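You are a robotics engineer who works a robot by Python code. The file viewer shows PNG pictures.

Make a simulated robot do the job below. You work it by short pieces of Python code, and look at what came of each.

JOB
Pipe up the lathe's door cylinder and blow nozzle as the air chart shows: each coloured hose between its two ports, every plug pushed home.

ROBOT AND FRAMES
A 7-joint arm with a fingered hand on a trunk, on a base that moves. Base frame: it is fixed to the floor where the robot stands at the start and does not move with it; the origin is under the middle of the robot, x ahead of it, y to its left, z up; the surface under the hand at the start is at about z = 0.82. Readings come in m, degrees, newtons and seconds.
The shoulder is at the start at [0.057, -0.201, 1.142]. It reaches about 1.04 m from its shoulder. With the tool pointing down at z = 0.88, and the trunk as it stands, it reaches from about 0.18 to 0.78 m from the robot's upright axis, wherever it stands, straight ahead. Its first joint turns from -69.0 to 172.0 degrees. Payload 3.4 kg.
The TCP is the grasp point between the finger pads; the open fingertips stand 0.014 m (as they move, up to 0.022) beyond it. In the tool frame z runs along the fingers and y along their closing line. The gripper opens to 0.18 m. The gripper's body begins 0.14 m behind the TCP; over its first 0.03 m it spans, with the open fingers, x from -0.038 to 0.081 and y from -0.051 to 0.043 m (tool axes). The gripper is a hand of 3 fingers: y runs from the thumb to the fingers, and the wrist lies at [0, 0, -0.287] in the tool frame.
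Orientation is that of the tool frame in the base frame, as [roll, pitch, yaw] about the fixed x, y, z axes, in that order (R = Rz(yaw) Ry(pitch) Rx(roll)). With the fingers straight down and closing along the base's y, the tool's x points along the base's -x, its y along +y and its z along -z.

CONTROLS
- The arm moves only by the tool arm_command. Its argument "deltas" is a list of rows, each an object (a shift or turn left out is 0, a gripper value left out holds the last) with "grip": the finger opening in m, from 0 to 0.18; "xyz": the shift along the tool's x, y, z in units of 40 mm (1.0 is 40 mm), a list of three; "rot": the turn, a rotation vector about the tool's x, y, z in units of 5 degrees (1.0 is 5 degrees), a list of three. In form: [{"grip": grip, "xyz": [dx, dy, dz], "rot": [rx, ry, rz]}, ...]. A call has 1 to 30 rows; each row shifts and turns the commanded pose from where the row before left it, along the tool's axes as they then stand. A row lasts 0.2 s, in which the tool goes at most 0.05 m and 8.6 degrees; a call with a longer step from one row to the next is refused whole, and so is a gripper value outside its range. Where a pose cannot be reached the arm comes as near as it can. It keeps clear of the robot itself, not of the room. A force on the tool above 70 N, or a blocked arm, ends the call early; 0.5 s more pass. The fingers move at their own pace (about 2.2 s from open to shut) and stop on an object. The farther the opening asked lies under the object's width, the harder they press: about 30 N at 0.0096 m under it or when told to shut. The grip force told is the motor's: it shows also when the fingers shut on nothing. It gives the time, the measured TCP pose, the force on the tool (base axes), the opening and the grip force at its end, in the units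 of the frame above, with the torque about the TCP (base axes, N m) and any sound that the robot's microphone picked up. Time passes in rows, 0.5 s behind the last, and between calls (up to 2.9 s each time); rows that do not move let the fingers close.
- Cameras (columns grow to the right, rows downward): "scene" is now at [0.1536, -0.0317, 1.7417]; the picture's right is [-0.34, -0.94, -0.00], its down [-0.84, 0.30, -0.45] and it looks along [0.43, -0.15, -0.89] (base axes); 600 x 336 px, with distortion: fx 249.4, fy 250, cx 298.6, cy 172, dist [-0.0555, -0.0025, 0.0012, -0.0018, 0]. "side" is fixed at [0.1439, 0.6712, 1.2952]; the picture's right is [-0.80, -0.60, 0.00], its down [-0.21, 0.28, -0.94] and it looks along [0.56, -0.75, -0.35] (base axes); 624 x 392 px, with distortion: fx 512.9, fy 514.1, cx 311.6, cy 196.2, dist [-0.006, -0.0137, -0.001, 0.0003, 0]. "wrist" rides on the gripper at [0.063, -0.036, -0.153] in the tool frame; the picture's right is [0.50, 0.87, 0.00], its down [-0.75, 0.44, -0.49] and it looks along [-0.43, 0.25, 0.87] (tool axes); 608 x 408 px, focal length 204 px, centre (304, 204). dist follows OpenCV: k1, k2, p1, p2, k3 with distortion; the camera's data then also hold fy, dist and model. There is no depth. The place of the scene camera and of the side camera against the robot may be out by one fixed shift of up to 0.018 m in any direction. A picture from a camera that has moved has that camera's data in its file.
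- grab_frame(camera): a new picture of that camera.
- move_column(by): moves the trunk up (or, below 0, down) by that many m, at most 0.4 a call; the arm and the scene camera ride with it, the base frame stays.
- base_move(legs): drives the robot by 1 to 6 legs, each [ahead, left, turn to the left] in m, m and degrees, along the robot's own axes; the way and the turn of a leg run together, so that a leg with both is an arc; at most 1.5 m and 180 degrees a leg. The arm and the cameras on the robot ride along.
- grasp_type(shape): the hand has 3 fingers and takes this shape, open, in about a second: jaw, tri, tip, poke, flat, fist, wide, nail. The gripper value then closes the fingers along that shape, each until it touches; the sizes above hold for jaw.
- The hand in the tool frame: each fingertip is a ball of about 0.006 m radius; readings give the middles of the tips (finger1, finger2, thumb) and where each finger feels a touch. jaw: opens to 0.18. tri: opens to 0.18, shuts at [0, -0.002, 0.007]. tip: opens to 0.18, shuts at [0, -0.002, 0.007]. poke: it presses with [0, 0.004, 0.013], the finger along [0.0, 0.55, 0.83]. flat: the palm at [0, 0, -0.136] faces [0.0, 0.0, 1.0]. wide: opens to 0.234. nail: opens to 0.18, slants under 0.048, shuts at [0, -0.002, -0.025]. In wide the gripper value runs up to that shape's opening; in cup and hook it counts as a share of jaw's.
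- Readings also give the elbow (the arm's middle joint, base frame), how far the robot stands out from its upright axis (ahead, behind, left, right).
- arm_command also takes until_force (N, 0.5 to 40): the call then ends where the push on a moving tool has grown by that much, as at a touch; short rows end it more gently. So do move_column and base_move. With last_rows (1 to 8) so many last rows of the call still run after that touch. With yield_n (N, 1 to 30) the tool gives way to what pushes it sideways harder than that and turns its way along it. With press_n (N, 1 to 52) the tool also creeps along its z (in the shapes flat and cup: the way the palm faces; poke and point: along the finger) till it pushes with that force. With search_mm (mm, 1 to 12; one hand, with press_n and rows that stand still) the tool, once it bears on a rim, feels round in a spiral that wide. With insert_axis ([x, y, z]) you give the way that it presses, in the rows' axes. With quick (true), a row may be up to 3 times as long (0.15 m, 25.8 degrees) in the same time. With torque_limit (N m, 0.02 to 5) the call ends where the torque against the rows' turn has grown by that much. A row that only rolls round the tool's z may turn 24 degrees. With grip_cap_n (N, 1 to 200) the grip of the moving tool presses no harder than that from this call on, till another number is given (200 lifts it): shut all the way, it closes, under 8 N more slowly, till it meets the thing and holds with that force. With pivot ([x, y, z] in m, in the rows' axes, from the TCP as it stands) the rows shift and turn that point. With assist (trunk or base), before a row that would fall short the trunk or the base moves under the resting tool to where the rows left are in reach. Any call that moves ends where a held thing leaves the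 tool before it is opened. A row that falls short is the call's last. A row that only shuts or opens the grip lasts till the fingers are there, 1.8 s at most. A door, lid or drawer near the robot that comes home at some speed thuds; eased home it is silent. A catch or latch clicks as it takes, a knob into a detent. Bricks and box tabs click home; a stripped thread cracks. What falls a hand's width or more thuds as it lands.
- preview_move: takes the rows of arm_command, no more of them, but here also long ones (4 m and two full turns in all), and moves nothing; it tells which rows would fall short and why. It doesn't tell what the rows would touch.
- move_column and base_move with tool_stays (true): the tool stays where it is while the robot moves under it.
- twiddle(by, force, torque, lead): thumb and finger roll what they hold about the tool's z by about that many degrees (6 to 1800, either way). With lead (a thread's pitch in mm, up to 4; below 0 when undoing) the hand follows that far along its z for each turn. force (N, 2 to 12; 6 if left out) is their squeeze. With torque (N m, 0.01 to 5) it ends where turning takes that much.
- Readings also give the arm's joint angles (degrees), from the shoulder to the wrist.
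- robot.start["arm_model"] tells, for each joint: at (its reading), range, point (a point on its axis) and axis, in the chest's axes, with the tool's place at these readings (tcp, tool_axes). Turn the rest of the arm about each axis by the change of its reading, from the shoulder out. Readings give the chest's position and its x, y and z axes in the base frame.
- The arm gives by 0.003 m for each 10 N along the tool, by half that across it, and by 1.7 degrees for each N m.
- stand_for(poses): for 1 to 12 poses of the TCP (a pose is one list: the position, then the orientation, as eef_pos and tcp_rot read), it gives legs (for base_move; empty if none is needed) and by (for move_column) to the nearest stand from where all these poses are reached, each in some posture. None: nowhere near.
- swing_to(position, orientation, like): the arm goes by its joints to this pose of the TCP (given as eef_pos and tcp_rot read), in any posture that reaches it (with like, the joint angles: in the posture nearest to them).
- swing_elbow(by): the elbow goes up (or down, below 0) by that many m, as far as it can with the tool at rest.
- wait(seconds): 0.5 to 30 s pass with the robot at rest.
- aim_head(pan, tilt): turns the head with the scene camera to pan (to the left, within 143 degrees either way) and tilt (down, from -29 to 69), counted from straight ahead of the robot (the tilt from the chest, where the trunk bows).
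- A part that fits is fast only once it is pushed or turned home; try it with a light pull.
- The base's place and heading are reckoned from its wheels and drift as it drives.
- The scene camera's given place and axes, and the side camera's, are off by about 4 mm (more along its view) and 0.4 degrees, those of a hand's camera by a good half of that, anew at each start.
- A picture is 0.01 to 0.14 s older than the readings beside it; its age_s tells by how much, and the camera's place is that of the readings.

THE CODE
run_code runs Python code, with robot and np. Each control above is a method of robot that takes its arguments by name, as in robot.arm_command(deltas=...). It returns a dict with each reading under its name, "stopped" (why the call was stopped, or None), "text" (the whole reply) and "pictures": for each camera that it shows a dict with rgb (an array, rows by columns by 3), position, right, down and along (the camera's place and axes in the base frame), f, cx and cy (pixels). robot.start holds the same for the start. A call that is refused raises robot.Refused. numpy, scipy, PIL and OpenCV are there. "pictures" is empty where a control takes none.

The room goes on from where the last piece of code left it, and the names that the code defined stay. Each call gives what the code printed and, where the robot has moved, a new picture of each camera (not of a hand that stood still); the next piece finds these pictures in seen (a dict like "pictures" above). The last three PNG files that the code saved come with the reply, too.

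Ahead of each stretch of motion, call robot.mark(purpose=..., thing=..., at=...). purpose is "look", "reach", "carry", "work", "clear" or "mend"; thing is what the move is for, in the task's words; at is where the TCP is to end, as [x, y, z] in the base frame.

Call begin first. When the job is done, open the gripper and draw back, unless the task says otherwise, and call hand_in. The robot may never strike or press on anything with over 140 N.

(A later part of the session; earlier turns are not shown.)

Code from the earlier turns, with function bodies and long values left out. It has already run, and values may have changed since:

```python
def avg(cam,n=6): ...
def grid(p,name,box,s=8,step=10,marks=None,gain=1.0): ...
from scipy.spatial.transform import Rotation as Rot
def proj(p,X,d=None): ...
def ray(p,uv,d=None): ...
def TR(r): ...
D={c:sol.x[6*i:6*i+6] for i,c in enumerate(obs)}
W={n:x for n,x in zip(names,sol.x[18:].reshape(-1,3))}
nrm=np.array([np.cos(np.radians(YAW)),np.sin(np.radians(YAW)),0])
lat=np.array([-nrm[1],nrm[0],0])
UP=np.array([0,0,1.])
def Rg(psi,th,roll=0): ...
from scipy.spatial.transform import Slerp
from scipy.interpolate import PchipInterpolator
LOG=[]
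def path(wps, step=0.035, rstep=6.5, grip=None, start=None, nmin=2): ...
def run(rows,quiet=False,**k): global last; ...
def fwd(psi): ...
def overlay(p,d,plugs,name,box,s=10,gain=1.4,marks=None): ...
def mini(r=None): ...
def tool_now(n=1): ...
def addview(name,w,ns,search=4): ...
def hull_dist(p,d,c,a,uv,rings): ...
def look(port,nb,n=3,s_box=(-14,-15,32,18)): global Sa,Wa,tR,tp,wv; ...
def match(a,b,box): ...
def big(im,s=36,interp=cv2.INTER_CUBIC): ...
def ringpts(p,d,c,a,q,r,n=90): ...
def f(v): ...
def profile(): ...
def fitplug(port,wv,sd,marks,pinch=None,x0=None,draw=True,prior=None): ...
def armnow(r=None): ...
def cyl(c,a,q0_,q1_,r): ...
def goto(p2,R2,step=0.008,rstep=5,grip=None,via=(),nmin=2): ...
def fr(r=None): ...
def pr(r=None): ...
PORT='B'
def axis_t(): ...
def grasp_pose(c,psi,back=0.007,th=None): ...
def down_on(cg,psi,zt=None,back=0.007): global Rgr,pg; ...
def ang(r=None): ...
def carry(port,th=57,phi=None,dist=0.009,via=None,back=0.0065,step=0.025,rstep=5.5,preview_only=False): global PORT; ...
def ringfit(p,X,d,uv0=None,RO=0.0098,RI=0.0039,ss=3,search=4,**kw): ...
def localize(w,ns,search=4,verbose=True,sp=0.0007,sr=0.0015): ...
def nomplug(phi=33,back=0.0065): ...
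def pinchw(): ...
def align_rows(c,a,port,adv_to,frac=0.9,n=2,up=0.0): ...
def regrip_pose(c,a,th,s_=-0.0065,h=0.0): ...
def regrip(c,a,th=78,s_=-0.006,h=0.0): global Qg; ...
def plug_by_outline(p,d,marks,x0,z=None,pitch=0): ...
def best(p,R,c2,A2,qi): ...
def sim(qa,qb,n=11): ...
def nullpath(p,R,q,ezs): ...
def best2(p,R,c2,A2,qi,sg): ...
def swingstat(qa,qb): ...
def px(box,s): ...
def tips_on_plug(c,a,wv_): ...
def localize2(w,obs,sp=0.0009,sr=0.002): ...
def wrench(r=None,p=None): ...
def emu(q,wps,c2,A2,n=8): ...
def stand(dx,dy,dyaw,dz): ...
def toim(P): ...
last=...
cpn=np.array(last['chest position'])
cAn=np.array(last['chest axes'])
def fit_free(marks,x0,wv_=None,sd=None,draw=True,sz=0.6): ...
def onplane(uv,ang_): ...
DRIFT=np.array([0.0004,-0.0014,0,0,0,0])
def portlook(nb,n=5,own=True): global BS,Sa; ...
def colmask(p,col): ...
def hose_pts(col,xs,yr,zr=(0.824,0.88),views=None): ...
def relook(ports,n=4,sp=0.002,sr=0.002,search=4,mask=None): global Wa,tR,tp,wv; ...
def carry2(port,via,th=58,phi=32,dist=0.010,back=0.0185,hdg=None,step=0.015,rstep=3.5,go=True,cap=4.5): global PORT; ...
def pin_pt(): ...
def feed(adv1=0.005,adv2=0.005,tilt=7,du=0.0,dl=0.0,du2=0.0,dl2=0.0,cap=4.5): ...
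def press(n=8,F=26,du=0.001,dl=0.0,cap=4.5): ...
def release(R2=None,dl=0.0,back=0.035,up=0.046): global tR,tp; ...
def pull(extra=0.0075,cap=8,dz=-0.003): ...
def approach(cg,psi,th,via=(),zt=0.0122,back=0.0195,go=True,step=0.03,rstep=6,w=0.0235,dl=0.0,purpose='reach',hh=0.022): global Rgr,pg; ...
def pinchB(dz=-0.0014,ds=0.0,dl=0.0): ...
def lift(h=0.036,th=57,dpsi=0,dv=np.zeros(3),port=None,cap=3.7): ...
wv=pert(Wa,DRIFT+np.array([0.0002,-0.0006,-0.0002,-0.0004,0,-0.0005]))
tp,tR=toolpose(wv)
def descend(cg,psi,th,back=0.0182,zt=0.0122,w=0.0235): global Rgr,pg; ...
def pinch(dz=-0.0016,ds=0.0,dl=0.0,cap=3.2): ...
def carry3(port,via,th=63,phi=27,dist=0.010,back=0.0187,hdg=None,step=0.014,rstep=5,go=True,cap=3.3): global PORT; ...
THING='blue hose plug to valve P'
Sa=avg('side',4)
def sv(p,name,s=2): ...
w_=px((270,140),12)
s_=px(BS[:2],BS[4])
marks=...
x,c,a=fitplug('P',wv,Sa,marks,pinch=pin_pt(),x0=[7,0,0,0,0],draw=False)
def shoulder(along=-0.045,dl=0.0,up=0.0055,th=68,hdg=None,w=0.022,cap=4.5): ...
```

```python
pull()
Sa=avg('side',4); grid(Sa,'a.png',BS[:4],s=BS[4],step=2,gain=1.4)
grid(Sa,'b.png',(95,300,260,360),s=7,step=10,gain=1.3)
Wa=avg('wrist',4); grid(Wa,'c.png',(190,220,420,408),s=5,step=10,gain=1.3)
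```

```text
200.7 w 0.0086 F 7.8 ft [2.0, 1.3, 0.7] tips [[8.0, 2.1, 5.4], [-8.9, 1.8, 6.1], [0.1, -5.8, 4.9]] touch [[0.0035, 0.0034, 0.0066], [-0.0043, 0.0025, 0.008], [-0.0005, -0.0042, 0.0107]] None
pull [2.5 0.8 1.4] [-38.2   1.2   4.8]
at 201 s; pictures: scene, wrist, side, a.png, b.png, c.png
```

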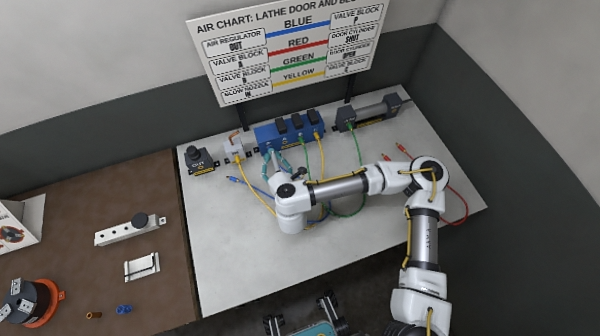

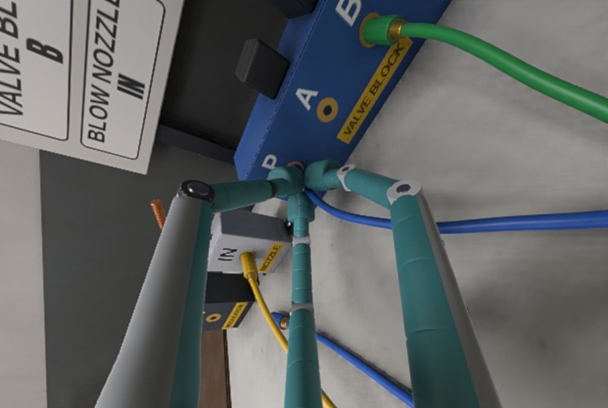

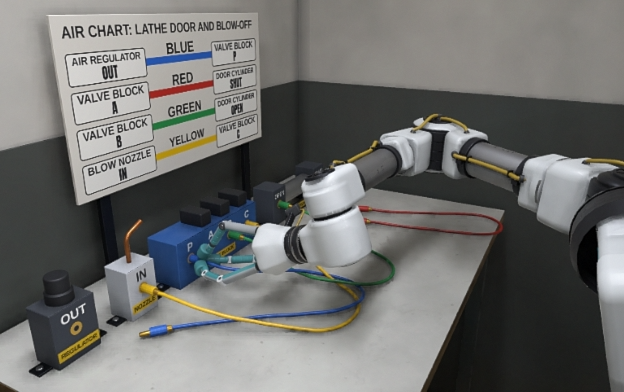

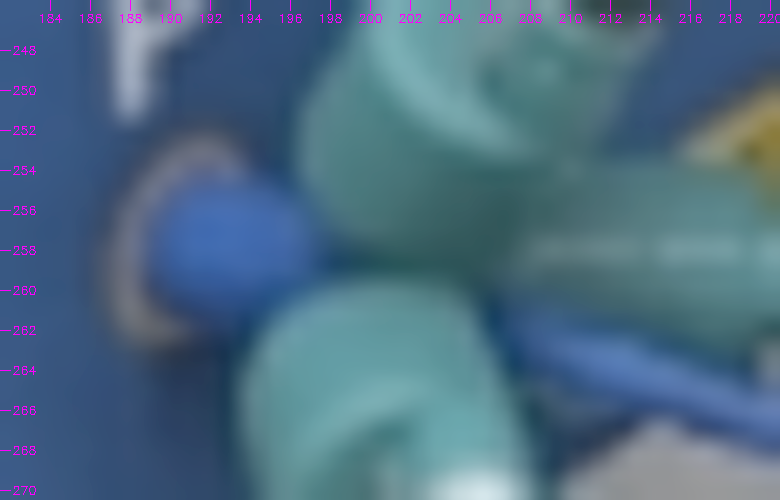

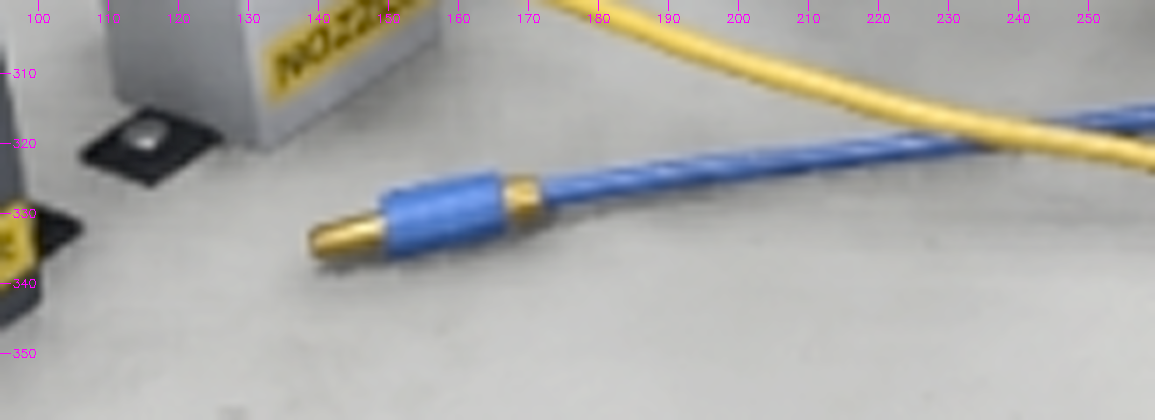

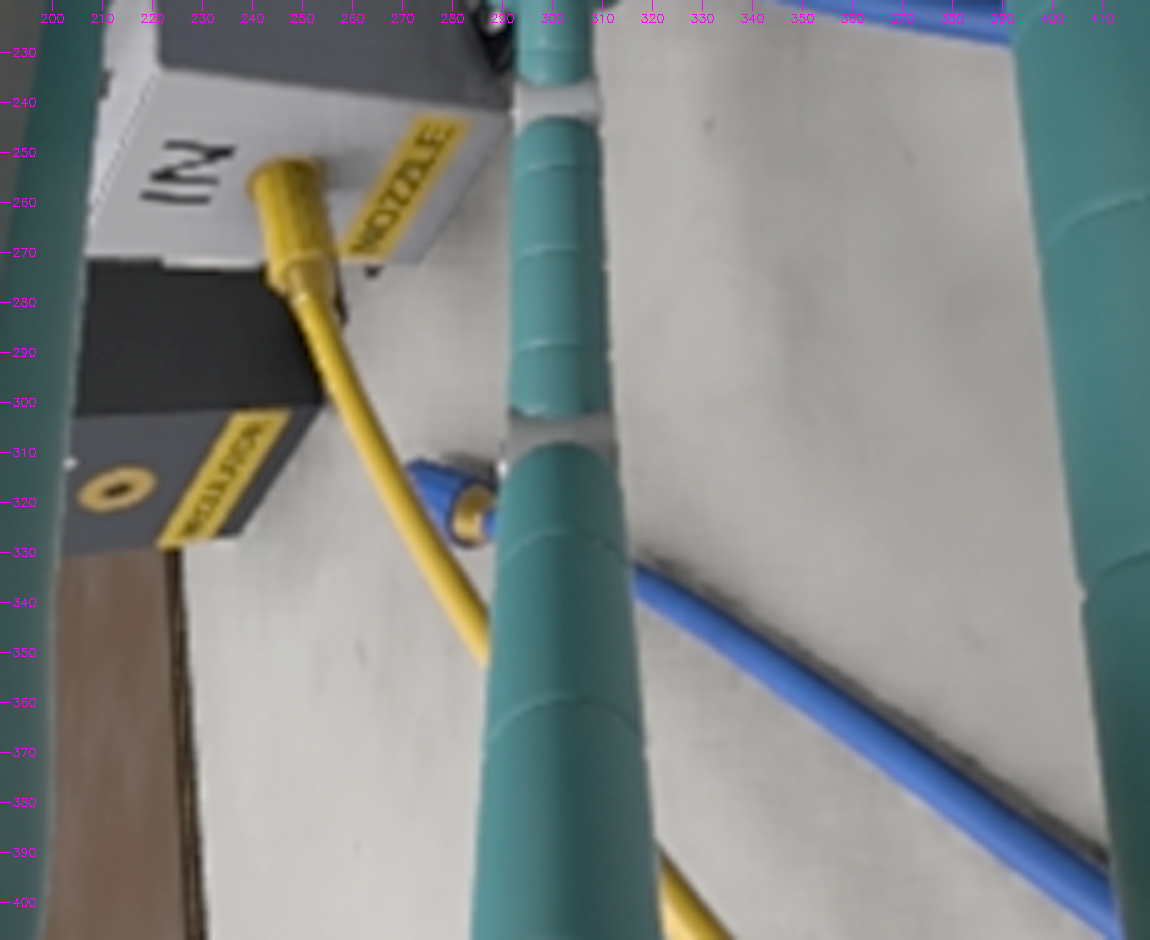

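```python
relook(['A','OUT'],n=4)
```

```text
A [-0.7  1. ] 5.3; OUT [0.8 0.9] 6.5; pert [ 0.0004  0.0009 -0.0012 -0.0003  0.0006 -0.0006] res [ 0.   0.3  0.1 -0.3]
at 201 s; pictures: none, as the robot has not moved
```

```python
s_=px((95,300),7); w_=px((190,220),5)
marks=[('s','pt',s_(314,243),28),('s','body',s_(400,191)),('s','body',s_(400,259)),('s','body',s_(490,174)),('s','body',s_(495,242)),('s','pt',s_(521,197),-16.5),
('w','body',w_(440,465)),('w','body',w_(478,479)),('w','pt',w_(474,516),-18),('w','body',w_(437,520))]
c,a,yaw,pit=fit_free(marks,[735,290,829,52,0])
hose_pts('y',np.arange(0.76,0.57,-0.02),(0.15,0.30))
Ca=avg('scene',4); grid(Ca,'c.png',(170,120,380,250),s=5,step=10)
```

```text
centre,yaw,pitch [730.1 272.6 828.3  59.6  -0.5] res [-2.1 -0.1 -0.7  0.1 -0.3  0.4 -1.1  1.7 -0.6  0.3 -0.9 -0.5  2.9  1.3 -9.1]
[0.76  0.242 0.87 ] -5.0
[0.74  0.291 0.875] -6.6
[0.72  0.23  0.863] -4.5
[0.7   0.223 0.858] -4.6
[0.68  0.217 0.856] 14.4
[0.66  0.2   0.846] 1.3
[0.64 0.2  0.85] -6.4
[0.62  0.203 0.857] -6.7
[0.6   0.205 0.864] -6.4
[0.58  0.208 0.871] -6.9
at 201 s; pictures: a.png, b.png, c.png
```

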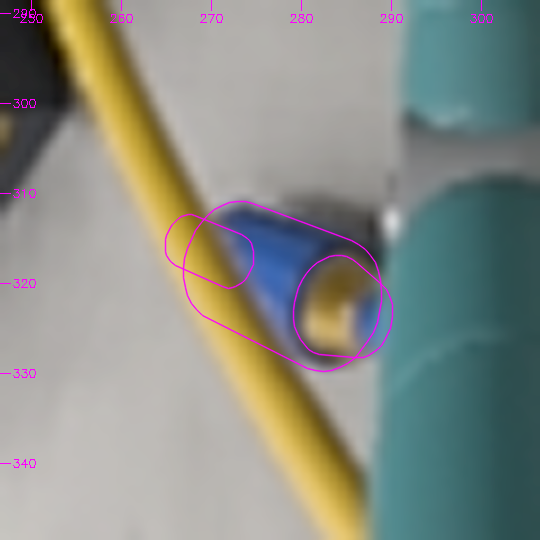

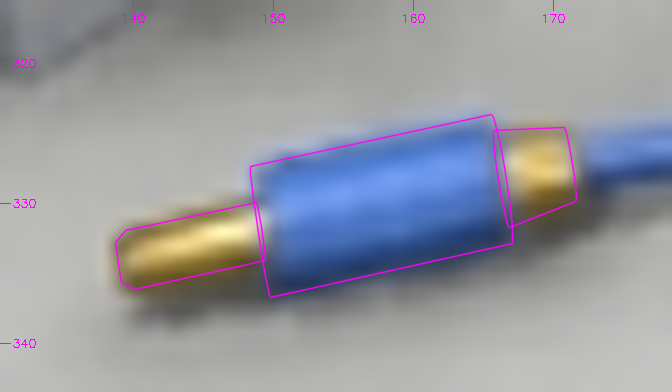

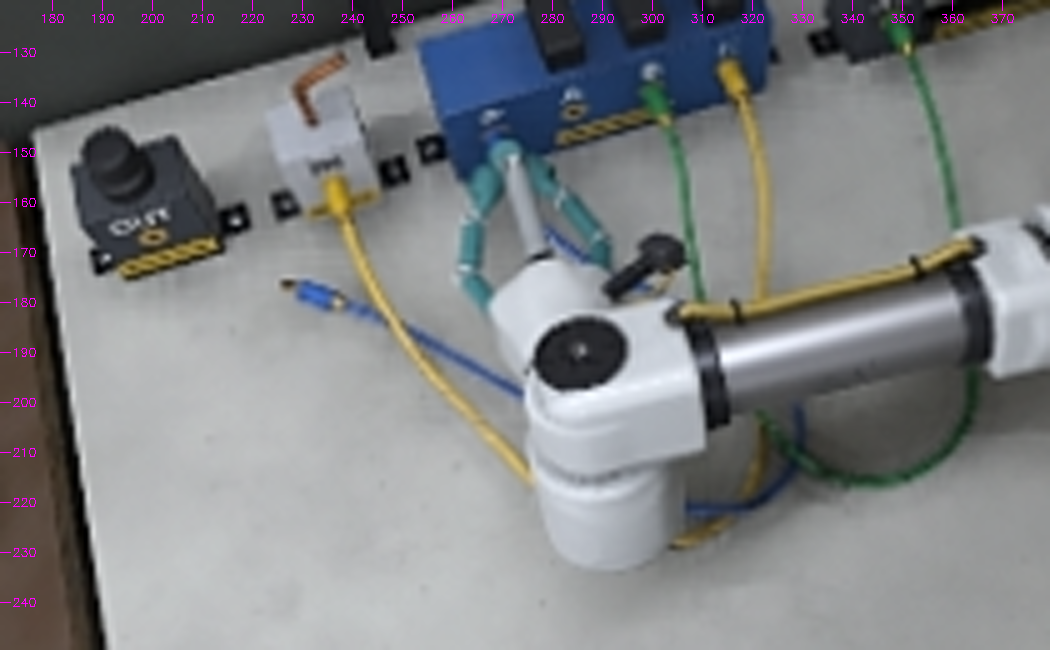

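```python
grid(Sa,'a.png',(185,205,285,295),s=10,step=5,gain=1.2)
grid(Wa,'b.png',(170,140,470,408),s=4,step=10,gain=1.3)
grid(Sa,'c.png',(130,230,420,350),s=4,step=10,gain=1.2)
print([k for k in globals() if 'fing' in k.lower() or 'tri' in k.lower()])
print(robot.start['arm_model']['joints'] if 'joints' in robot.start['arm_model'] else robot.start['arm_model'])
```

```text
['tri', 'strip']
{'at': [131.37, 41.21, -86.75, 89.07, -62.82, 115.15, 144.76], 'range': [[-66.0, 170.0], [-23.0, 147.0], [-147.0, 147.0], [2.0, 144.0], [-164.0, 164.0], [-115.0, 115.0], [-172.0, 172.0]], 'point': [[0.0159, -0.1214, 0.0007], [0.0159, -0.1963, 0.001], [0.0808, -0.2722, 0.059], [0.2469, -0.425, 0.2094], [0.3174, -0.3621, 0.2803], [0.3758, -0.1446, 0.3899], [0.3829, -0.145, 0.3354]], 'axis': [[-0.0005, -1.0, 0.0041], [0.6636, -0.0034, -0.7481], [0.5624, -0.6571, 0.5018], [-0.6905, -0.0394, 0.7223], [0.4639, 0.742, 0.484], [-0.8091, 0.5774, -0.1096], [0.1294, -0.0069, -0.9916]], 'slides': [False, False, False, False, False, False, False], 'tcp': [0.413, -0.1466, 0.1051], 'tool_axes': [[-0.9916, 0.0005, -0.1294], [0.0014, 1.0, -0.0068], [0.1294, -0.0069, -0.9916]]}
at 201 s; pictures: a.png, b.png, c.png
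```

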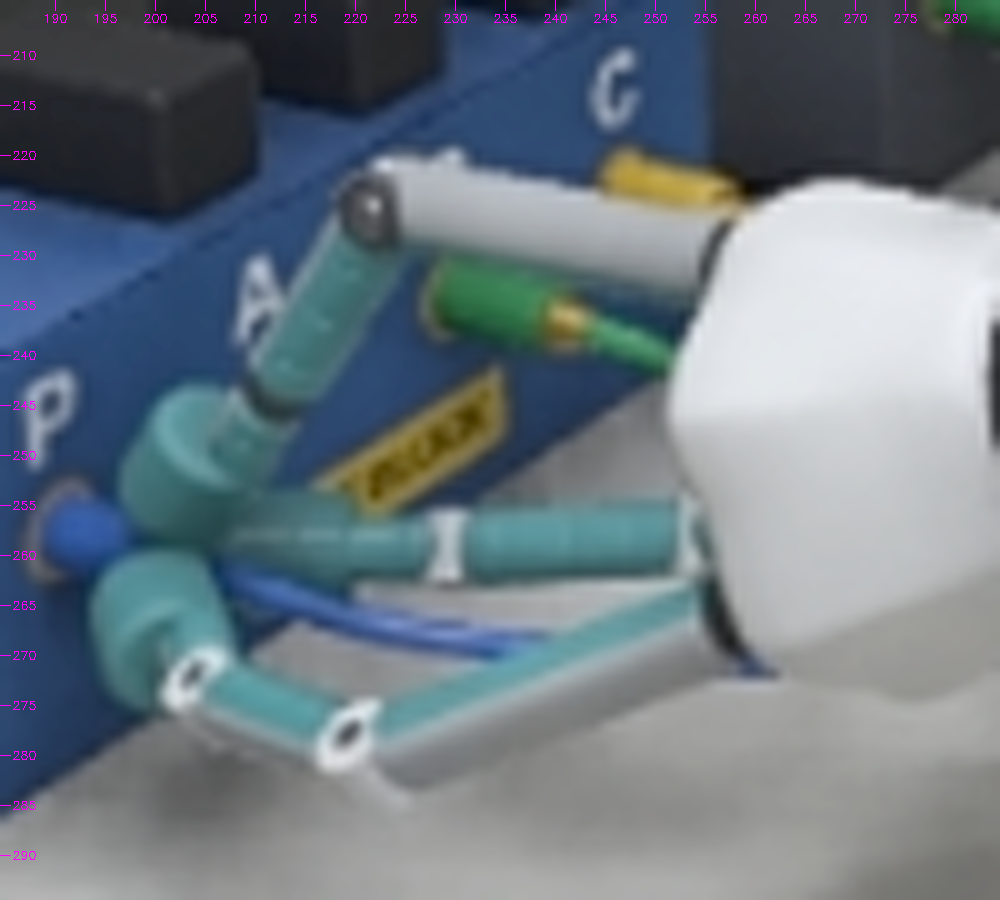

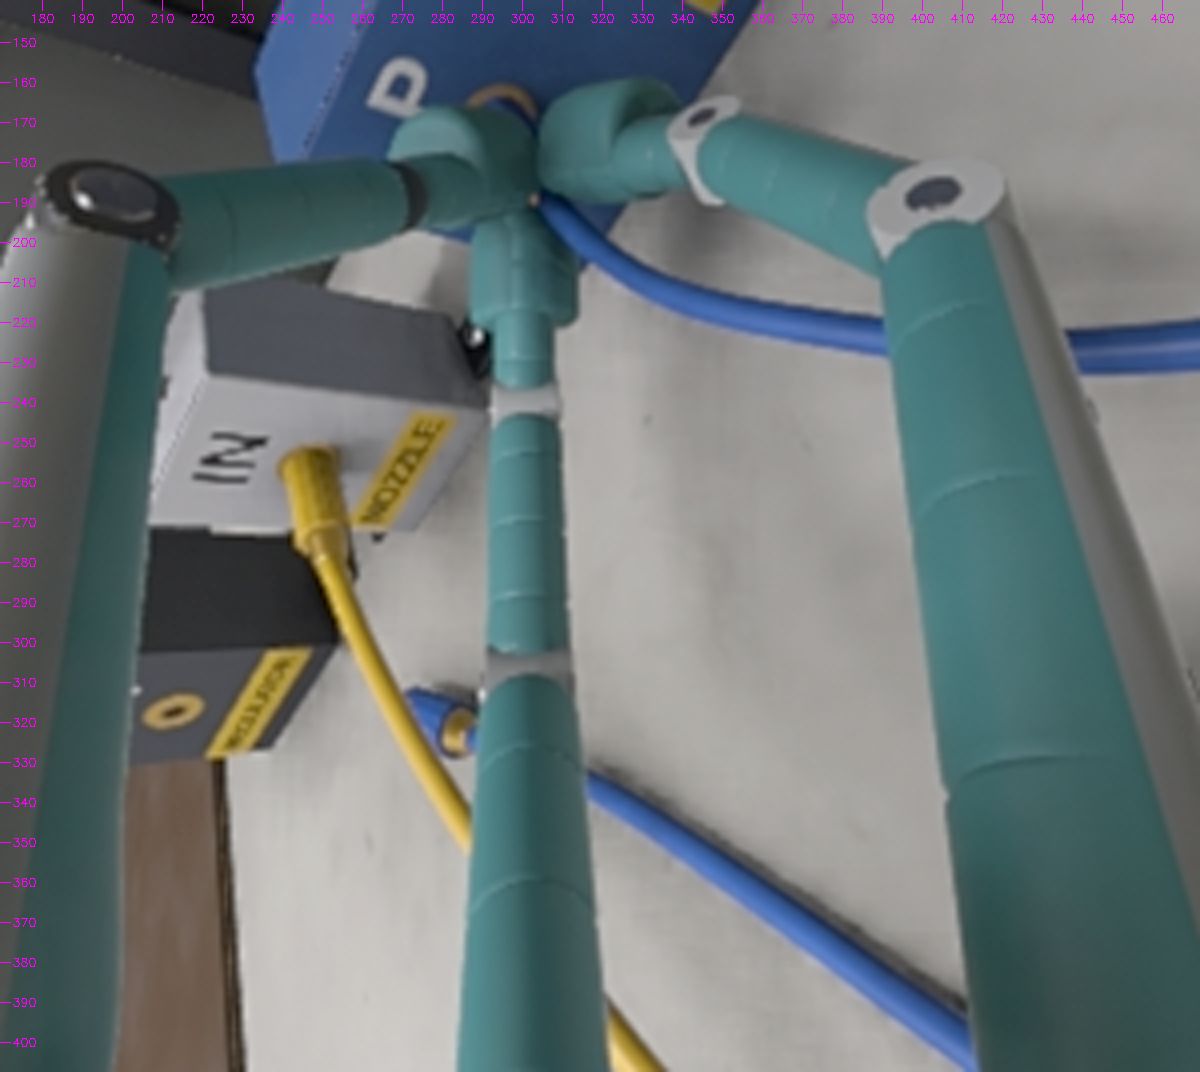

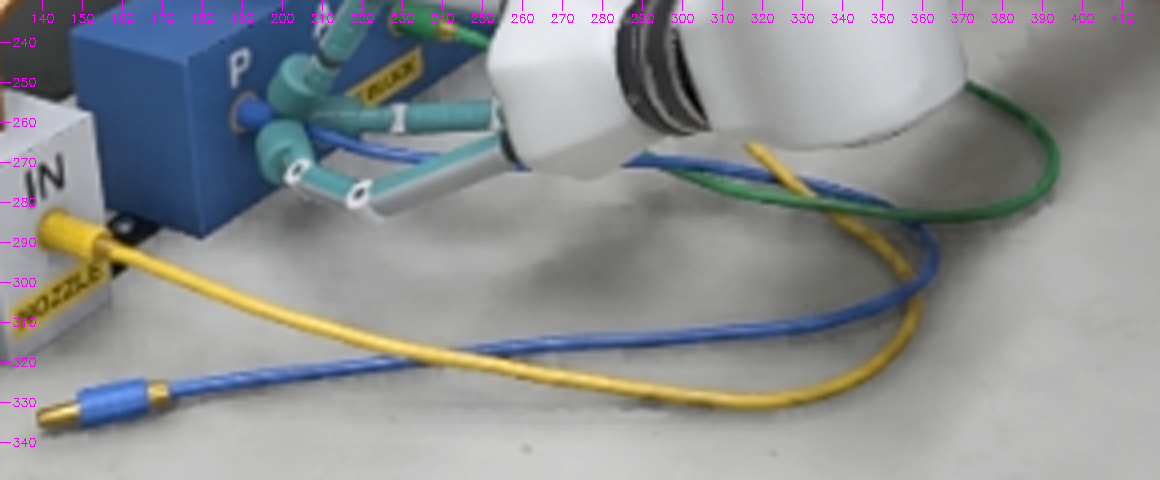

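```python
def tri2(uw,us):
    c1,v1=ray(wv,uw,D['wrist']); c2,v2=ray(Sa,us,D['side']); t=np.linalg.lstsq(np.stack([v1,-v2],1),c2-c1,rcond=None)[0]
    a_,b_=c1+t[0]*v1,c2+t[1]*v2; return (a_+b_)/2,np.linalg.norm(a_-b_)
for n_,uw,us in [('th PIP',(196,200),(221.5,225)),('th DIP',(271,188),(212,244)),('f1 DIP',(345,178),(229,259)),('f1 PIP',(403,198),(254,258)),('f2 DIP',(301,240),(204,274)),('f2 PIP',(301.5,305),(221,280))]:
    P_,e=tri2(uw,us); q=tR.T@(P_-tp); print(n_,(q*1000).round(1),'r %.1f'%(np.hypot(q[0],q[1])*1000),round(e*1000,1))
cb2,yb2=c.copy(),yaw
YH=np.array([[0.7955,0.247,0.870],[0.762,0.2415,0.870],[0.74,0.237,0.867],[0.72,0.231,0.863],[0.70,0.223,0.858],[0.68,0.212,0.852],[0.66,0.200,0.846],[0.62,0.175,0.835],[0.58,0.15,0.828]])
print(proj(Sa,YH,D['side']).round(0).tolist()); print(proj(Ca,YH,D['scene']).round(0).tolist())
```

```text
th PIP [ -2.2 -56.1 -64.7] r 56.1 0.5
th DIP [  0.6 -25.5 -24.1] r 25.5 1.1
f1 DIP [ 30.3  14.8 -20.6] r 33.7 0.4
f1 PIP [ 46.5  25.5 -64.9] r 53.0 1.7
f2 DIP [-33.3  16.2 -16.7] r 37.0 2.3
f2 PIP [-45.9  25.4 -64.5] r 52.5 0.2
[[143.0, 287.0], [159.0, 292.0], [170.0, 297.0], [181.0, 302.0], [194.0, 306.0], [208.0, 311.0], [223.0, 315.0], [253.0, 323.0], [283.0, 329.0]]
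[[237.0, 156.0], [239.0, 164.0], [241.0, 170.0], [243.0, 175.0], [246.0, 180.0], [250.0, 186.0], [254.0, 191.0], [263.0, 202.0], [272.0, 213.0]]
at 201 s; pictures: none, as the robot has not moved
```

```python
def fingers(p,R,r0=0.017):
    out=[]
    for d in [np.array([0.866,0.5,0]),np.array([-0.866,0.5,0]),np.array([0,-1.,0])]:
        K=[d*r+np.array([0,0,z]) for r,z in [(r0,0.007),(0.026+r0*0.9,-0.02),(0.049+r0*0.45,-0.065),(0.03,-0.14)]]
        out.append(np.concatenate([np.linspace(K[i],K[i+1],30) for i in range(3)])@R.T+p)
    return out
tt=np.r_[0,np.cumsum(np.linalg.norm(np.diff(YH,axis=0),axis=1))]; ts=np.arange(0,tt[-1],0.002); YY=PchipInterpolator(tt,YH)(ts)
def pose_pinch(pt,h,th,roll=0):
    R=Rg(h,th,roll); return pt-R@np.array([0,0.007,0.007]),R
for s0 in (-0.008,-0.002):
  for h in (60,45,35,25):
    row=[]
    for th in (56,45,35,25):
        p,R=pose_pinch(cb2+s0*fwd(yb2),h,th); o=''
        for F in fingers(p,R)[:2]:
            dh=np.linalg.norm(F[:,None,:2]-YY[None,:,:2],axis=2); m=dh<0.009
            if not m.any(): o+='   --    '; continue
            dz=np.where(m,YY[None,:,2]-F[:,None,2]+np.sqrt(np.clip(0.009**2-dh**2,0,1)),-1); i,j=np.unravel_index(dz.argmax(),dz.shape)
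            o+=' %3d@%3d '%(dz.max()*1000,(ts[j]-0.034)*1000)
        row.append('th%d:%s'%(th,o))
    print('s',s0,'h',h,' | '.join(row))
```

```text
s -0.008 h 60 th56:  46@ 19  -29@128  | th45:  43@ 19  -53@120  | th35:  40@ 19  -80@110  | th25:  37@ 18    --    
s -0.008 h 45 th56:  45@ 27    --     | th45:  42@ 25    --     | th35:  40@ 25    --     | th25:  37@ 25    --    
s -0.008 h 35 th56:  44@ 32    --     | th45:  41@ 32    --     | th35:  39@ 30    --     | th25:  36@ 30    --    
s -0.008 h 25 th56:  42@ 38    --     | th45:  39@ 36    --     | th35:  37@ 36    --     | th25:  35@ 34    --    
s -0.002 h 60 th56:  46@ 16  -32@124  | th45:  42@ 16  -57@115  | th35:  39@ 16  -84@106  | th25:  35@ 13    --    
s -0.002 h 45 th56:  44@ 25    --     | th45:  41@ 24    --     | th35:  38@ 24    --     | th25:  35@ 22    --    
s -0.002 h 35 th56:  43@ 32    --     | th45:  40@ 30    --     | th35:  37@ 27    --     | th25:  34@ 27    --    
s -0.002 h 25 th56:  41@ 38    --     | th45:  37@ 36    --     | th35:  34@ 34    --     | th25:  32@ 32    --
at 201 s; pictures: none, as the robot has not moved
```

```python
seenw={}
for r in LOG:
    if r['finger_force']<0.8: seenw[round(r['width'],3)]=(np.array(r['fingertips'])*1000).round(1).tolist()
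for k in sorted(seenw): print(k,seenw[k])
def jawpose(c,yaw,th=14,ds=-0.0015,z=0.8376):
    R=Rg(yaw-90,th); p=c+ds*fwd(yaw)-R@np.array([0,-0.004,0.007]); p[2]=z; return p,R
pj,Rj=jawpose(cb2,yb2); print(pj)
for r0 in (0.017,0.025):
    print([round(np.linalg.norm(F[:,None]-YY[None],axis=2).min()*1000,1) for F in fingers(pj,Rj,r0)])
p0,R0=tp,tR
wps=[(p0-0.007*nrm+0.016*UP,R0),(p0-0.035*nrm+0.05*UP+0.015*lat,Rg(2,58)),(np.array([0.728,0.225,0.925]),Rg(-18,30)),(pj+0.055*UP-0.004*fwd(yb2-90),Rj),(pj+0.015*UP,Rj),(pj,Rj)]
pe,Re=jawpose(np.array([0.705,0.395,0.8283]),50,z=0.840)
o=emu(np.array(last['joint angles']),wps+[(pe,Re),(np.array([0.69,0.36,0.875]),Rg(0,35)),(np.array([0.69,0.37,0.836]),Rg(45,56))],cpn,cAn,n=3)
for k in o: print(k[0].round(),np.round(k[1],4),k[2][3].round(2))
rows=path(wps,step=0.03,rstep=7,start=(tp,tR)); print(len(rows),robot.preview_move(deltas=rows)['text'])
```

```text
0.004 [[6.5, 4.1, 6.8], [-6.9, 4.2, 6.8], [-0.3, -8.0, 6.8]]
0.006 [[9.2, 2.8, 7.6], [-9.3, 4.6, 6.9], [-0.1, -8.4, 6.8]]
0.009 [[9.1, 5.7, 7.8], [-10.4, 5.0, 7.8], [0.0, -10.6, 7.2]]
0.014 [[12.5, 5.8, 7.9], [-13.0, 5.2, 7.0], [0.9, -12.0, 7.1]]
0.016 [[13.6, 6.5, 7.4], [-13.3, 6.3, 6.8], [0.4, -14.4, 6.6]]
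0.018 [[13.8, 6.6, 7.0], [-14.5, 5.9, 6.6], [0.4, -16.0, 7.0]]
0.02 [[14.2, 7.3, 6.5], [-14.1, 8.2, 7.0], [0.1, -18.0, 8.1]]
0.021 [[14.8, 7.1, 6.5], [-14.6, 7.6, 7.9], [0.5, -18.3, 8.0]]
0.022 [[15.6, 6.4, 7.5], [-15.3, 8.7, 7.4], [-0.5, -17.8, 7.9]]
0.023 [[15.2, 6.3, 7.3], [-15.3, 6.4, 7.4], [0.0, -17.6, 7.2]]
0.024 [[15.2, 6.4, 7.6], [-15.1, 7.2, 6.9], [-0.3, -18.8, 6.4]]
0.026 [[17.8, 9.9, 7.9], [-16.9, 10.5, 6.8], [-0.2, -19.8, 8.2]]
0.027 [[18.6, 11.3, 8.7], [-18.2, 9.6, 8.1], [-0.1, -19.6, 6.9]]
0.028 [[17.8, 10.4, 7.1], [-18.1, 9.6, 8.3], [0.5, -19.8, 6.9]]
0.029 [[17.1, 10.2, 7.1], [-16.7, 10.0, 6.9], [-0.3, -20.4, 6.8]]
0.032 [[20.1, 12.0, 6.8], [-19.2, 12.3, 6.7], [0.1, -22.1, 7.3]]
0.033 [[19.2, 11.4, 6.7], [-19.1, 11.1, 7.3], [0.5, -22.0, 6.9]]
0.035 [[21.4, 11.9, 6.7], [-22.1, 11.3, 6.7], [0.0, -24.2, 7.3]]
0.039 [[22.7, 13.3, 8.0], [-22.6, 12.8, 8.0], [-0.5, -26.1, 7.6]]
[0.7246 0.2742 0.8376]
[np.float64(36.6), np.float64(66.6), np.float64(15.7)]
[np.float64(36.0), np.float64(73.7), np.float64(11.3)]
[ 109.   39.  -92.  123. -156.   87.   90.] 0.0 [ 0.52 -0.26  1.06]
[ 109.   39.  -92.  123. -156.   87.   90.] 0.0 [ 0.52 -0.26  1.06]
[ 109.   40.  -92.  123. -155.   87.   90.] 0.0 [ 0.52 -0.26  1.06]
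[ 111.   38.  -89.  122. -149.   89.   88.] 0.0 [ 0.52 -0.25  1.07]
[ 112.   36.  -87.  120. -143.   92.   88.] 0.0 [ 0.53 -0.24  1.08]
[ 114.   35.  -85.  118. -138.   95.   87.] 0.0 [ 0.53 -0.23  1.09]
[ 114.   26.  -81.  107. -129.  100.   88.] 0.0001 [ 0.54 -0.18  1.1 ]
[ 113.   19.  -79.   93. -122.  105.   88.] 0.0001 [ 0.55 -0.13  1.1 ]
[ 113.   11.  -76.   79. -117.  108.   88.] 0.0001 [ 0.55 -0.08  1.1 ]
[ 112.    8.  -75.   72. -115.  108.   89.] 0.0 [ 0.55 -0.06  1.1 ]
[ 111.    5.  -73.   64. -113.  109.   90.] 0.0001 [ 0.55 -0.04  1.09]
[ 110.    2.  -72.   57. -111.  108.   91.] 0.0001 [ 0.54 -0.01  1.08]
[ 109.    2.  -72.   57. -112.  108.   91.] 0.0 [ 0.54 -0.02  1.08]
[ 107.    2.  -73.   58. -112.  107.   91.] 0.0 [ 0.55 -0.02  1.07]
[ 106.    3.  -73.   58. -113.  106.   92.] 0.0 [ 0.55 -0.02  1.06]
[ 106.    3.  -73.   59. -113.  106.   92.] 0.0 [ 0.55 -0.02  1.06]
[ 106.    3.  -73.   59. -113.  105.   92.] 0.0 [ 0.55 -0.02  1.05]
[ 105.    3.  -74.   59. -113.  105.   92.] 0.0 [ 0.55 -0.02  1.05]
[ 106.   -4.  -74.   51. -114.  105.   94.] 0.0001 [0.53 0.02 1.06]
[ 107.  -12.  -73.   40. -115.  104.   95.] 0.0001 [0.51 0.07 1.07]
[ 110.  -22.  -73.   24. -117.  101.   93.] 0.0004 [0.48 0.13 1.08]
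[ 109.  -14.  -76.   46. -118.  102.   92.] 0.0002 [0.51 0.08 1.07]
[ 110.   -7.  -79.   63. -119.  100.   89.] 0.0001 [0.53 0.04 1.08]
[ 111.   -1.  -81.   77. -122.   97.   83.] 0.0001 [0.54 0.   1.09]
[ 109.    7.  -84.   91. -127.   87.   79.] 0.0001 [ 0.55 -0.05  1.07]
[ 107.   15.  -86.  100. -133.   74.   72.] 0.0001 [ 0.56 -0.1   1.06]
[ 105.   23.  -89.  105. -138.   57.   62.] 0.0001 [ 0.55 -0.15  1.04]
13 every row is in reach
fingertips at the last pose, as now bent (base frame): [[0.719, 0.269, 0.83], [0.727, 0.284, 0.83], [0.729, 0.272, 0.833]]
at 201 s; pictures: scene, wrist, side
```

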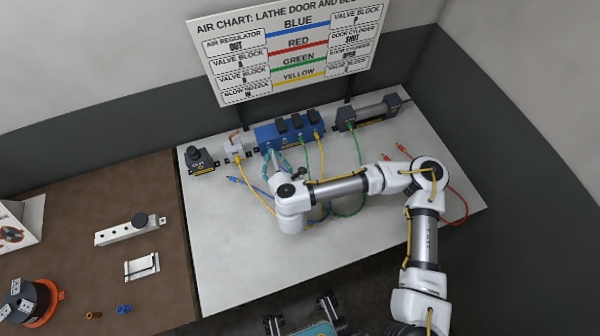

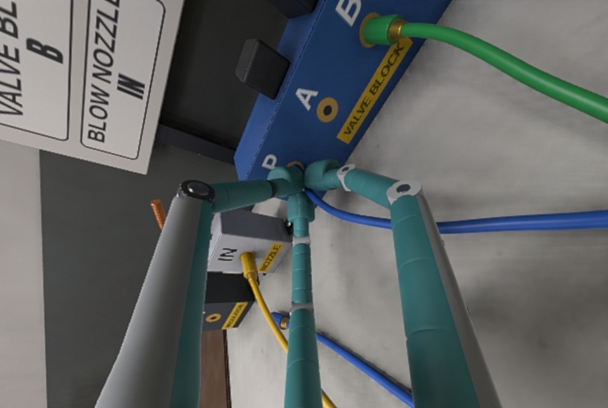

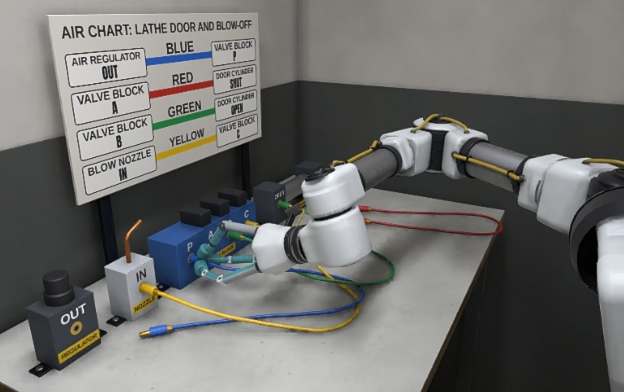

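```python
ct,e=tri2((154,202),(140,221)); print(ct.round(3),e,proj(Ca,ct,D['scene']))
def handclear(p,R,pt):
    q=R.T@(pt-p)
    dpalm=np.hypot(max(np.hypot(q[0],q[1])-0.052,0),max(q[2]+0.136,0,-0.29-q[2]))
    dcam=np.linalg.norm(q-np.array([0.063,-0.036,-0.16]))-0.028
    df=min(np.linalg.norm(F-pt,axis=1).min() for F in fingers(p,R,0.024))-0.008
    return [round(v*1000) for v in (dpalm,dcam,df)]
def sweep(wps,start,pt,n=4):
    p,R=start; 
    for p2,R2 in wps:
        sl=Slerp([0,1],Rot.from_matrix([R,R2])); print([handclear(p+(p2-p)*t,sl(t).as_matrix(),pt) for t in np.linspace(0,1,n+1)[1:]]); p,R=p2,R2
sweep(wps,(tp,tR),ct)
print(handclear(np.array([0.697,0.378,0.835]),Rg(68,56),ct))
```

```text
[0.826 0.219 0.97 ] 0.0016234102337221996 [[237.9038 131.3663]]
[[181, 220, 107], [183, 222, 107], [184, 223, 107], [186, 225, 107]]
[[188, 226, 105], [191, 228, 104], [194, 230, 103], [199, 233, 104]]
[[184, 216, 89], [172, 200, 76], [163, 186, 65], [155, 174, 60]]
[[146, 164, 61], [138, 155, 64], [130, 145, 67], [122, 137, 69]]
[[116, 131, 69], [110, 125, 70], [106, 120, 72], [101, 116, 75]]
[[101, 115, 77], [100, 114, 79], [99, 113, 81], [98, 112, 83]]
[136, 90, 161]
at 201 s; pictures: none, as the robot has not moved
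```

```python
r1=[{'grip':0.036}]+path(wps[:5],step=0.028,rstep=6.5,start=(tp,tR))
print(len(r1),robot.preview_move(deltas=r1)['text'].split('\n')[0])
robot.mark(purpose='clear',thing='plug in port P',at=[float(v) for v in wps[1][0]])
run(r1[:5],quiet=True,grip_cap_n=4); mini()
THING='blue hose plug to regulator OUT'; PORT='OUT'
p,R,_=tool_now(); tp,tR=p+DRIFT[:3],R
print(tp)
robot.mark(purpose='reach',thing=THING,at=[float(v) for v in pj])
r2=path(wps[2:5],step=0.028,rstep=6.5,start=(tp,tR)); run(r2,quiet=True,grip_cap_n=4); mini(); print(last['joint angles'])
relook(['OUT'],n=3); Sa=avg('side',3); print(tp,wps[4][0])
u=proj(wv,cb2,D['wrist'])[0]; overlay(wv,D['wrist'],[(cb2,fwd(yb2))],'a.png',(u[0]-50,u[1]-45,u[0]+50,u[1]+45),s=9,gain=1.3); print(u)
u=proj(Sa,cb2,D['side'])[0]; overlay(Sa,D['side'],[(cb2,fwd(yb2))],'b.png',(u[0]-40,u[1]-50,u[0]+40,u[1]+15),s=10,gain=1.3); print(u)
```

```text
15 every row is in reach
203.0 w 0.0364 F 0.0 ft [0.1, -0.1, -0.6] tips [[20.8, 13.1, 7.4], [-22.5, 13.2, 8.7], [0.1, -23.4, 7.1]] touch None None
[0.7352 0.1431 0.9248]
205.7 w 0.0364 F 0.0 ft [-0.8, 0.8, -0.2] tips [[20.8, 13.1, 7.4], [-22.5, 13.2, 8.7], [0.1, -23.4, 7.1]] touch None None
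[112.0, 3.2, -83.0, 58.9, -102.7, 100.8, 94.1]
OUT [2.7 0.9] 6.1; pert [ 0.0007 -0.0015 -0.0013 -0.0016  0.     -0.0009] res [-0.1 -0.4]
[0.7254 0.2743 0.8531] [0.7246 0.2742 0.8526]
[303.8866 179.2196]
[157.7835 330.1608]
at 206 s; pictures: scene, wrist, side, a.png, b.png
```

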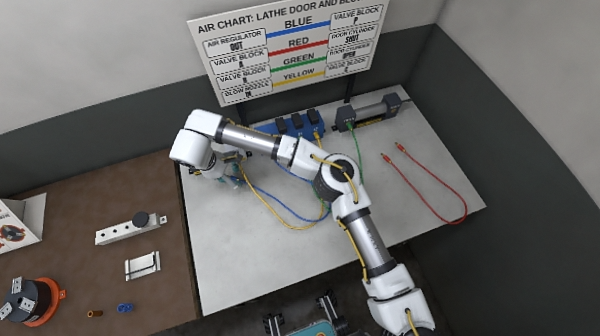

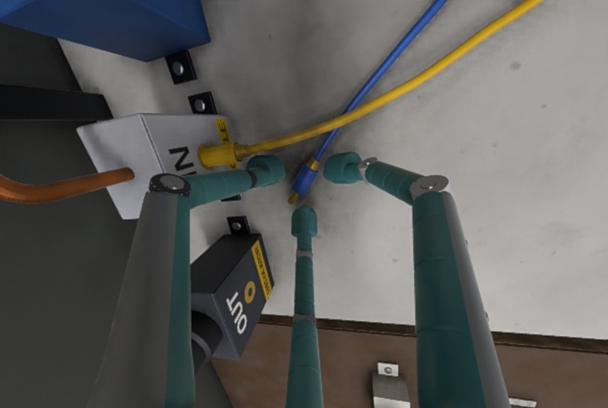

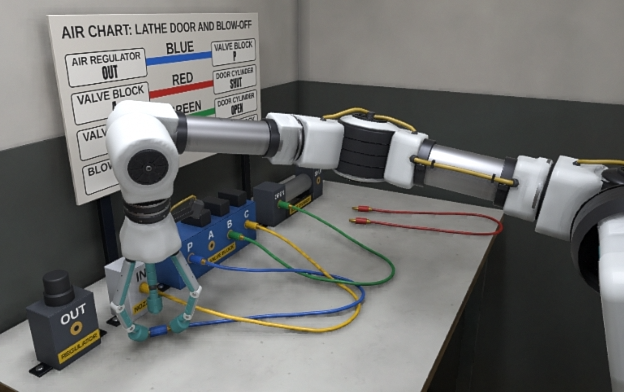

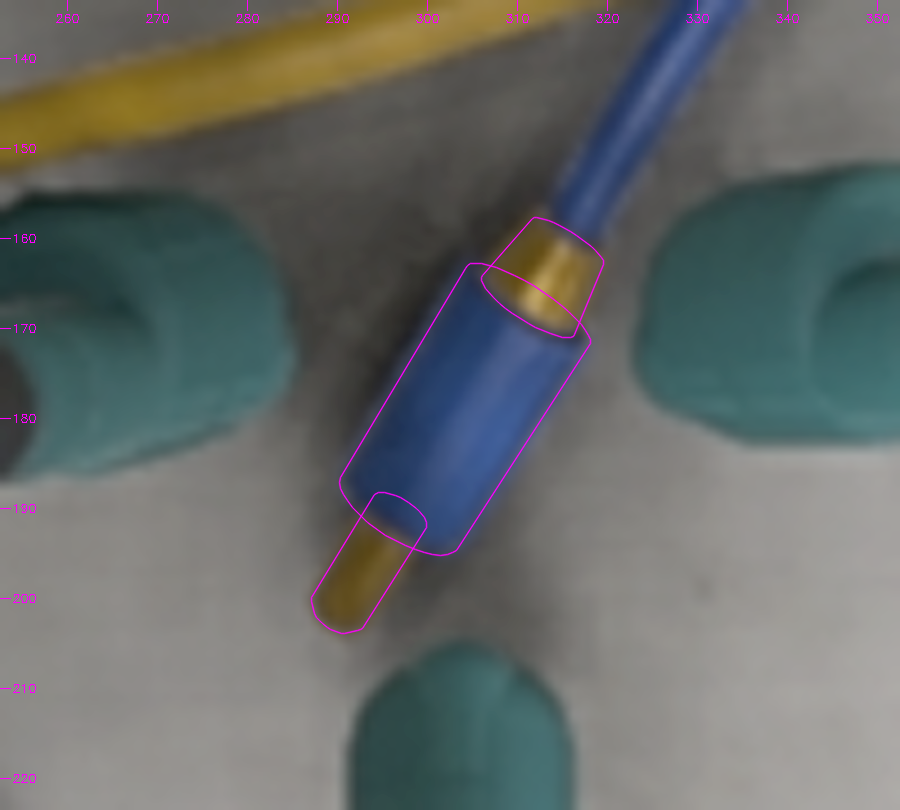

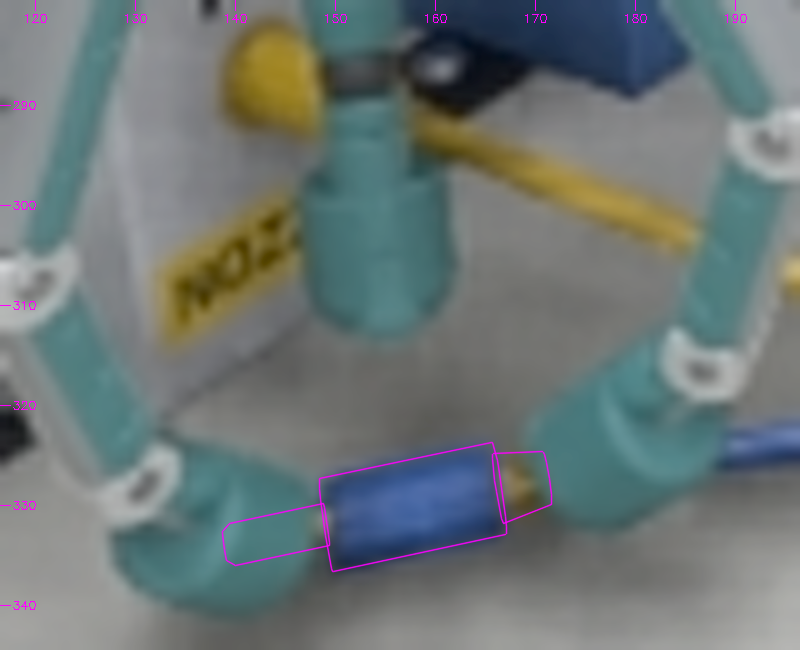

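```python
rows=path([(pj+0.0002*UP,Rj)],step=0.008,start=(tp,tR))+[{'grip':0.022},{'grip':0.004},{},{}]
run(rows,quiet=True,grip_cap_n=4.5); mini(); print(last.get('mean force'),last['eef_pos'])
Wa=avg('wrist',2); grid(Wa,'a.png',(260,135,350,220),s=9,step=5,gain=1.5)
Sa=avg('side',2); grid(Sa,'b.png',(118,290,198,350),s=10,step=5,gain=1.3)
```

```text
208.9 w 0.0189 F 4.6 ft [0.4, 1.2, 1.1] tips [[9.2, 7.6, 5.1], [-8.6, 7.6, 6.2], [0.1, -13.6, 5.9]] touch [[0.0096, 0.0029, 0.0091], [-0.0093, 0.0029, 0.0104], [-0.0006, -0.0097, 0.008]] None
[-0.23, 0.2, 0.84] [0.7234, 0.2769, 0.837]
at 209 s; pictures: scene, wrist, side, a.png, b.png
```

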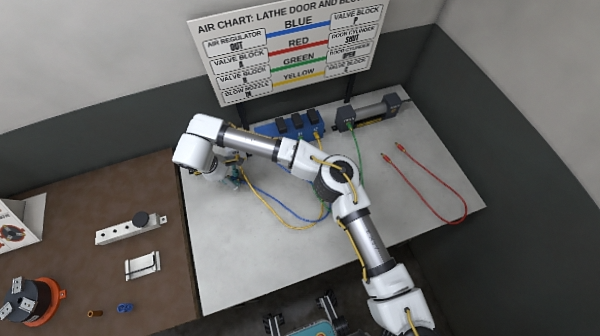

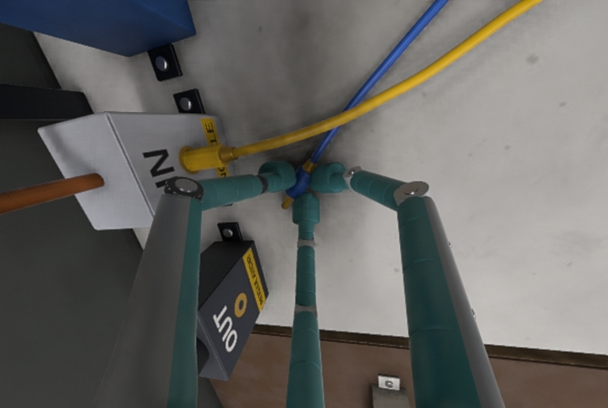

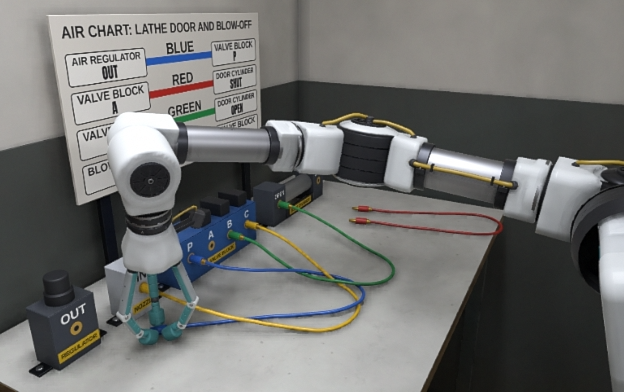

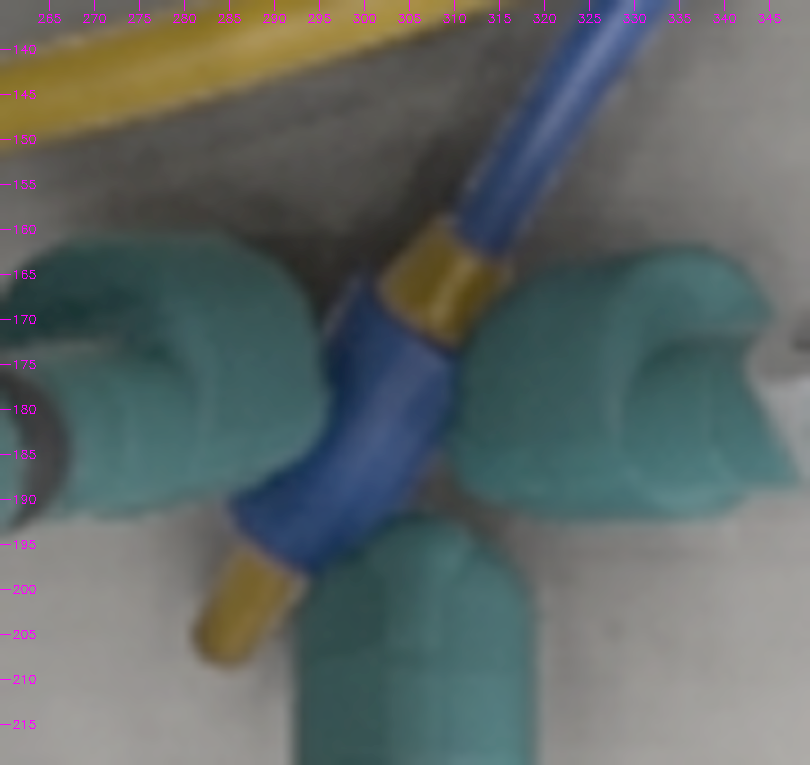

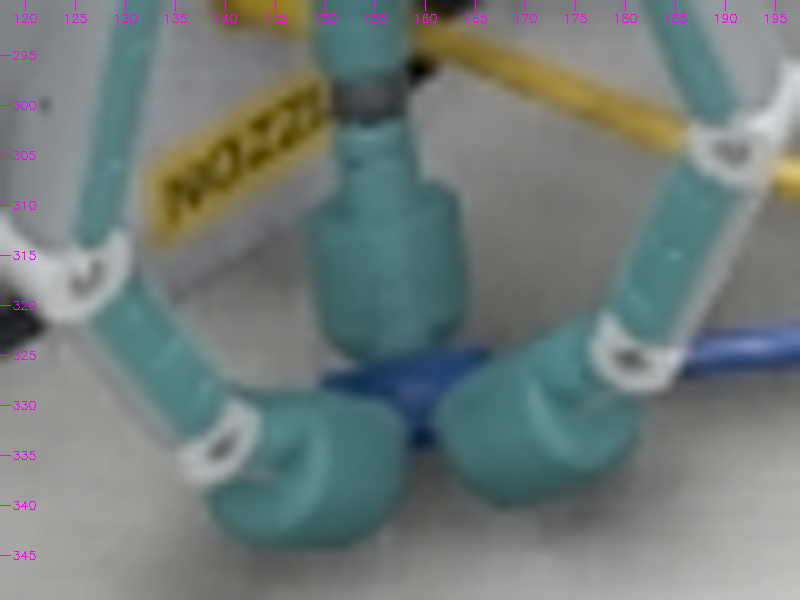

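```python
p0,R0=pj+0.0002*UP,Rj
pm,Rm=jawpose(np.array([0.727,0.315,0.8283]),65,z=0.8370)
pe,Re=jawpose(np.array([0.705,0.388,0.8283]),70,z=0.8368)
rows=path([(pm,Rm),(pe,Re)],step=0.016,rstep=4,start=(p0,R0))
t=robot.preview_move(deltas=rows)['text']; print(len(rows),t)
if t.startswith('every'):
    robot.mark(purpose='carry',thing=THING,at=[float(v) for v in pe])
    run(rows,quiet=True,grip_cap_n=4.5); mini(); print(last['eef_pos'],last['joint angles'])
    relook(['OUT'],n=3); Sa=avg('side',3)
    grid(Wa,'a.png',(260,135,350,220),s=9,step=5,gain=1.5)
```

```text
9 every row is in reach
fingertips at the last pose, as now bent (base frame): [[0.69, 0.384, 0.83], [0.696, 0.399, 0.829], [0.712, 0.385, 0.834]]
211.2 w 0.0175 F 4.5 ft [-0.3, -1.7, 4.2] tips [[8.4, 5.9, 5.1], [-6.5, 6.1, 5.6], [0.1, -15.0, 7.6]] touch [[0.0081, 0.0009, 0.0085], [-0.0067, 0.0023, 0.0104], [-0.0008, -0.0118, 0.0089]] None
[0.6989, 0.3894, 0.8376] [111.7, -13.2, -83.5, 41.3, -104.1, 96.6, 83.4]
OUT [ 2.1 -1.2] 7.2; pert [ 0.001  -0.0015  0.0002 -0.0007 -0.0006 -0.0008] res [-0.1 -0.2]
at 211 s; pictures: scene, wrist, side, a.png
```

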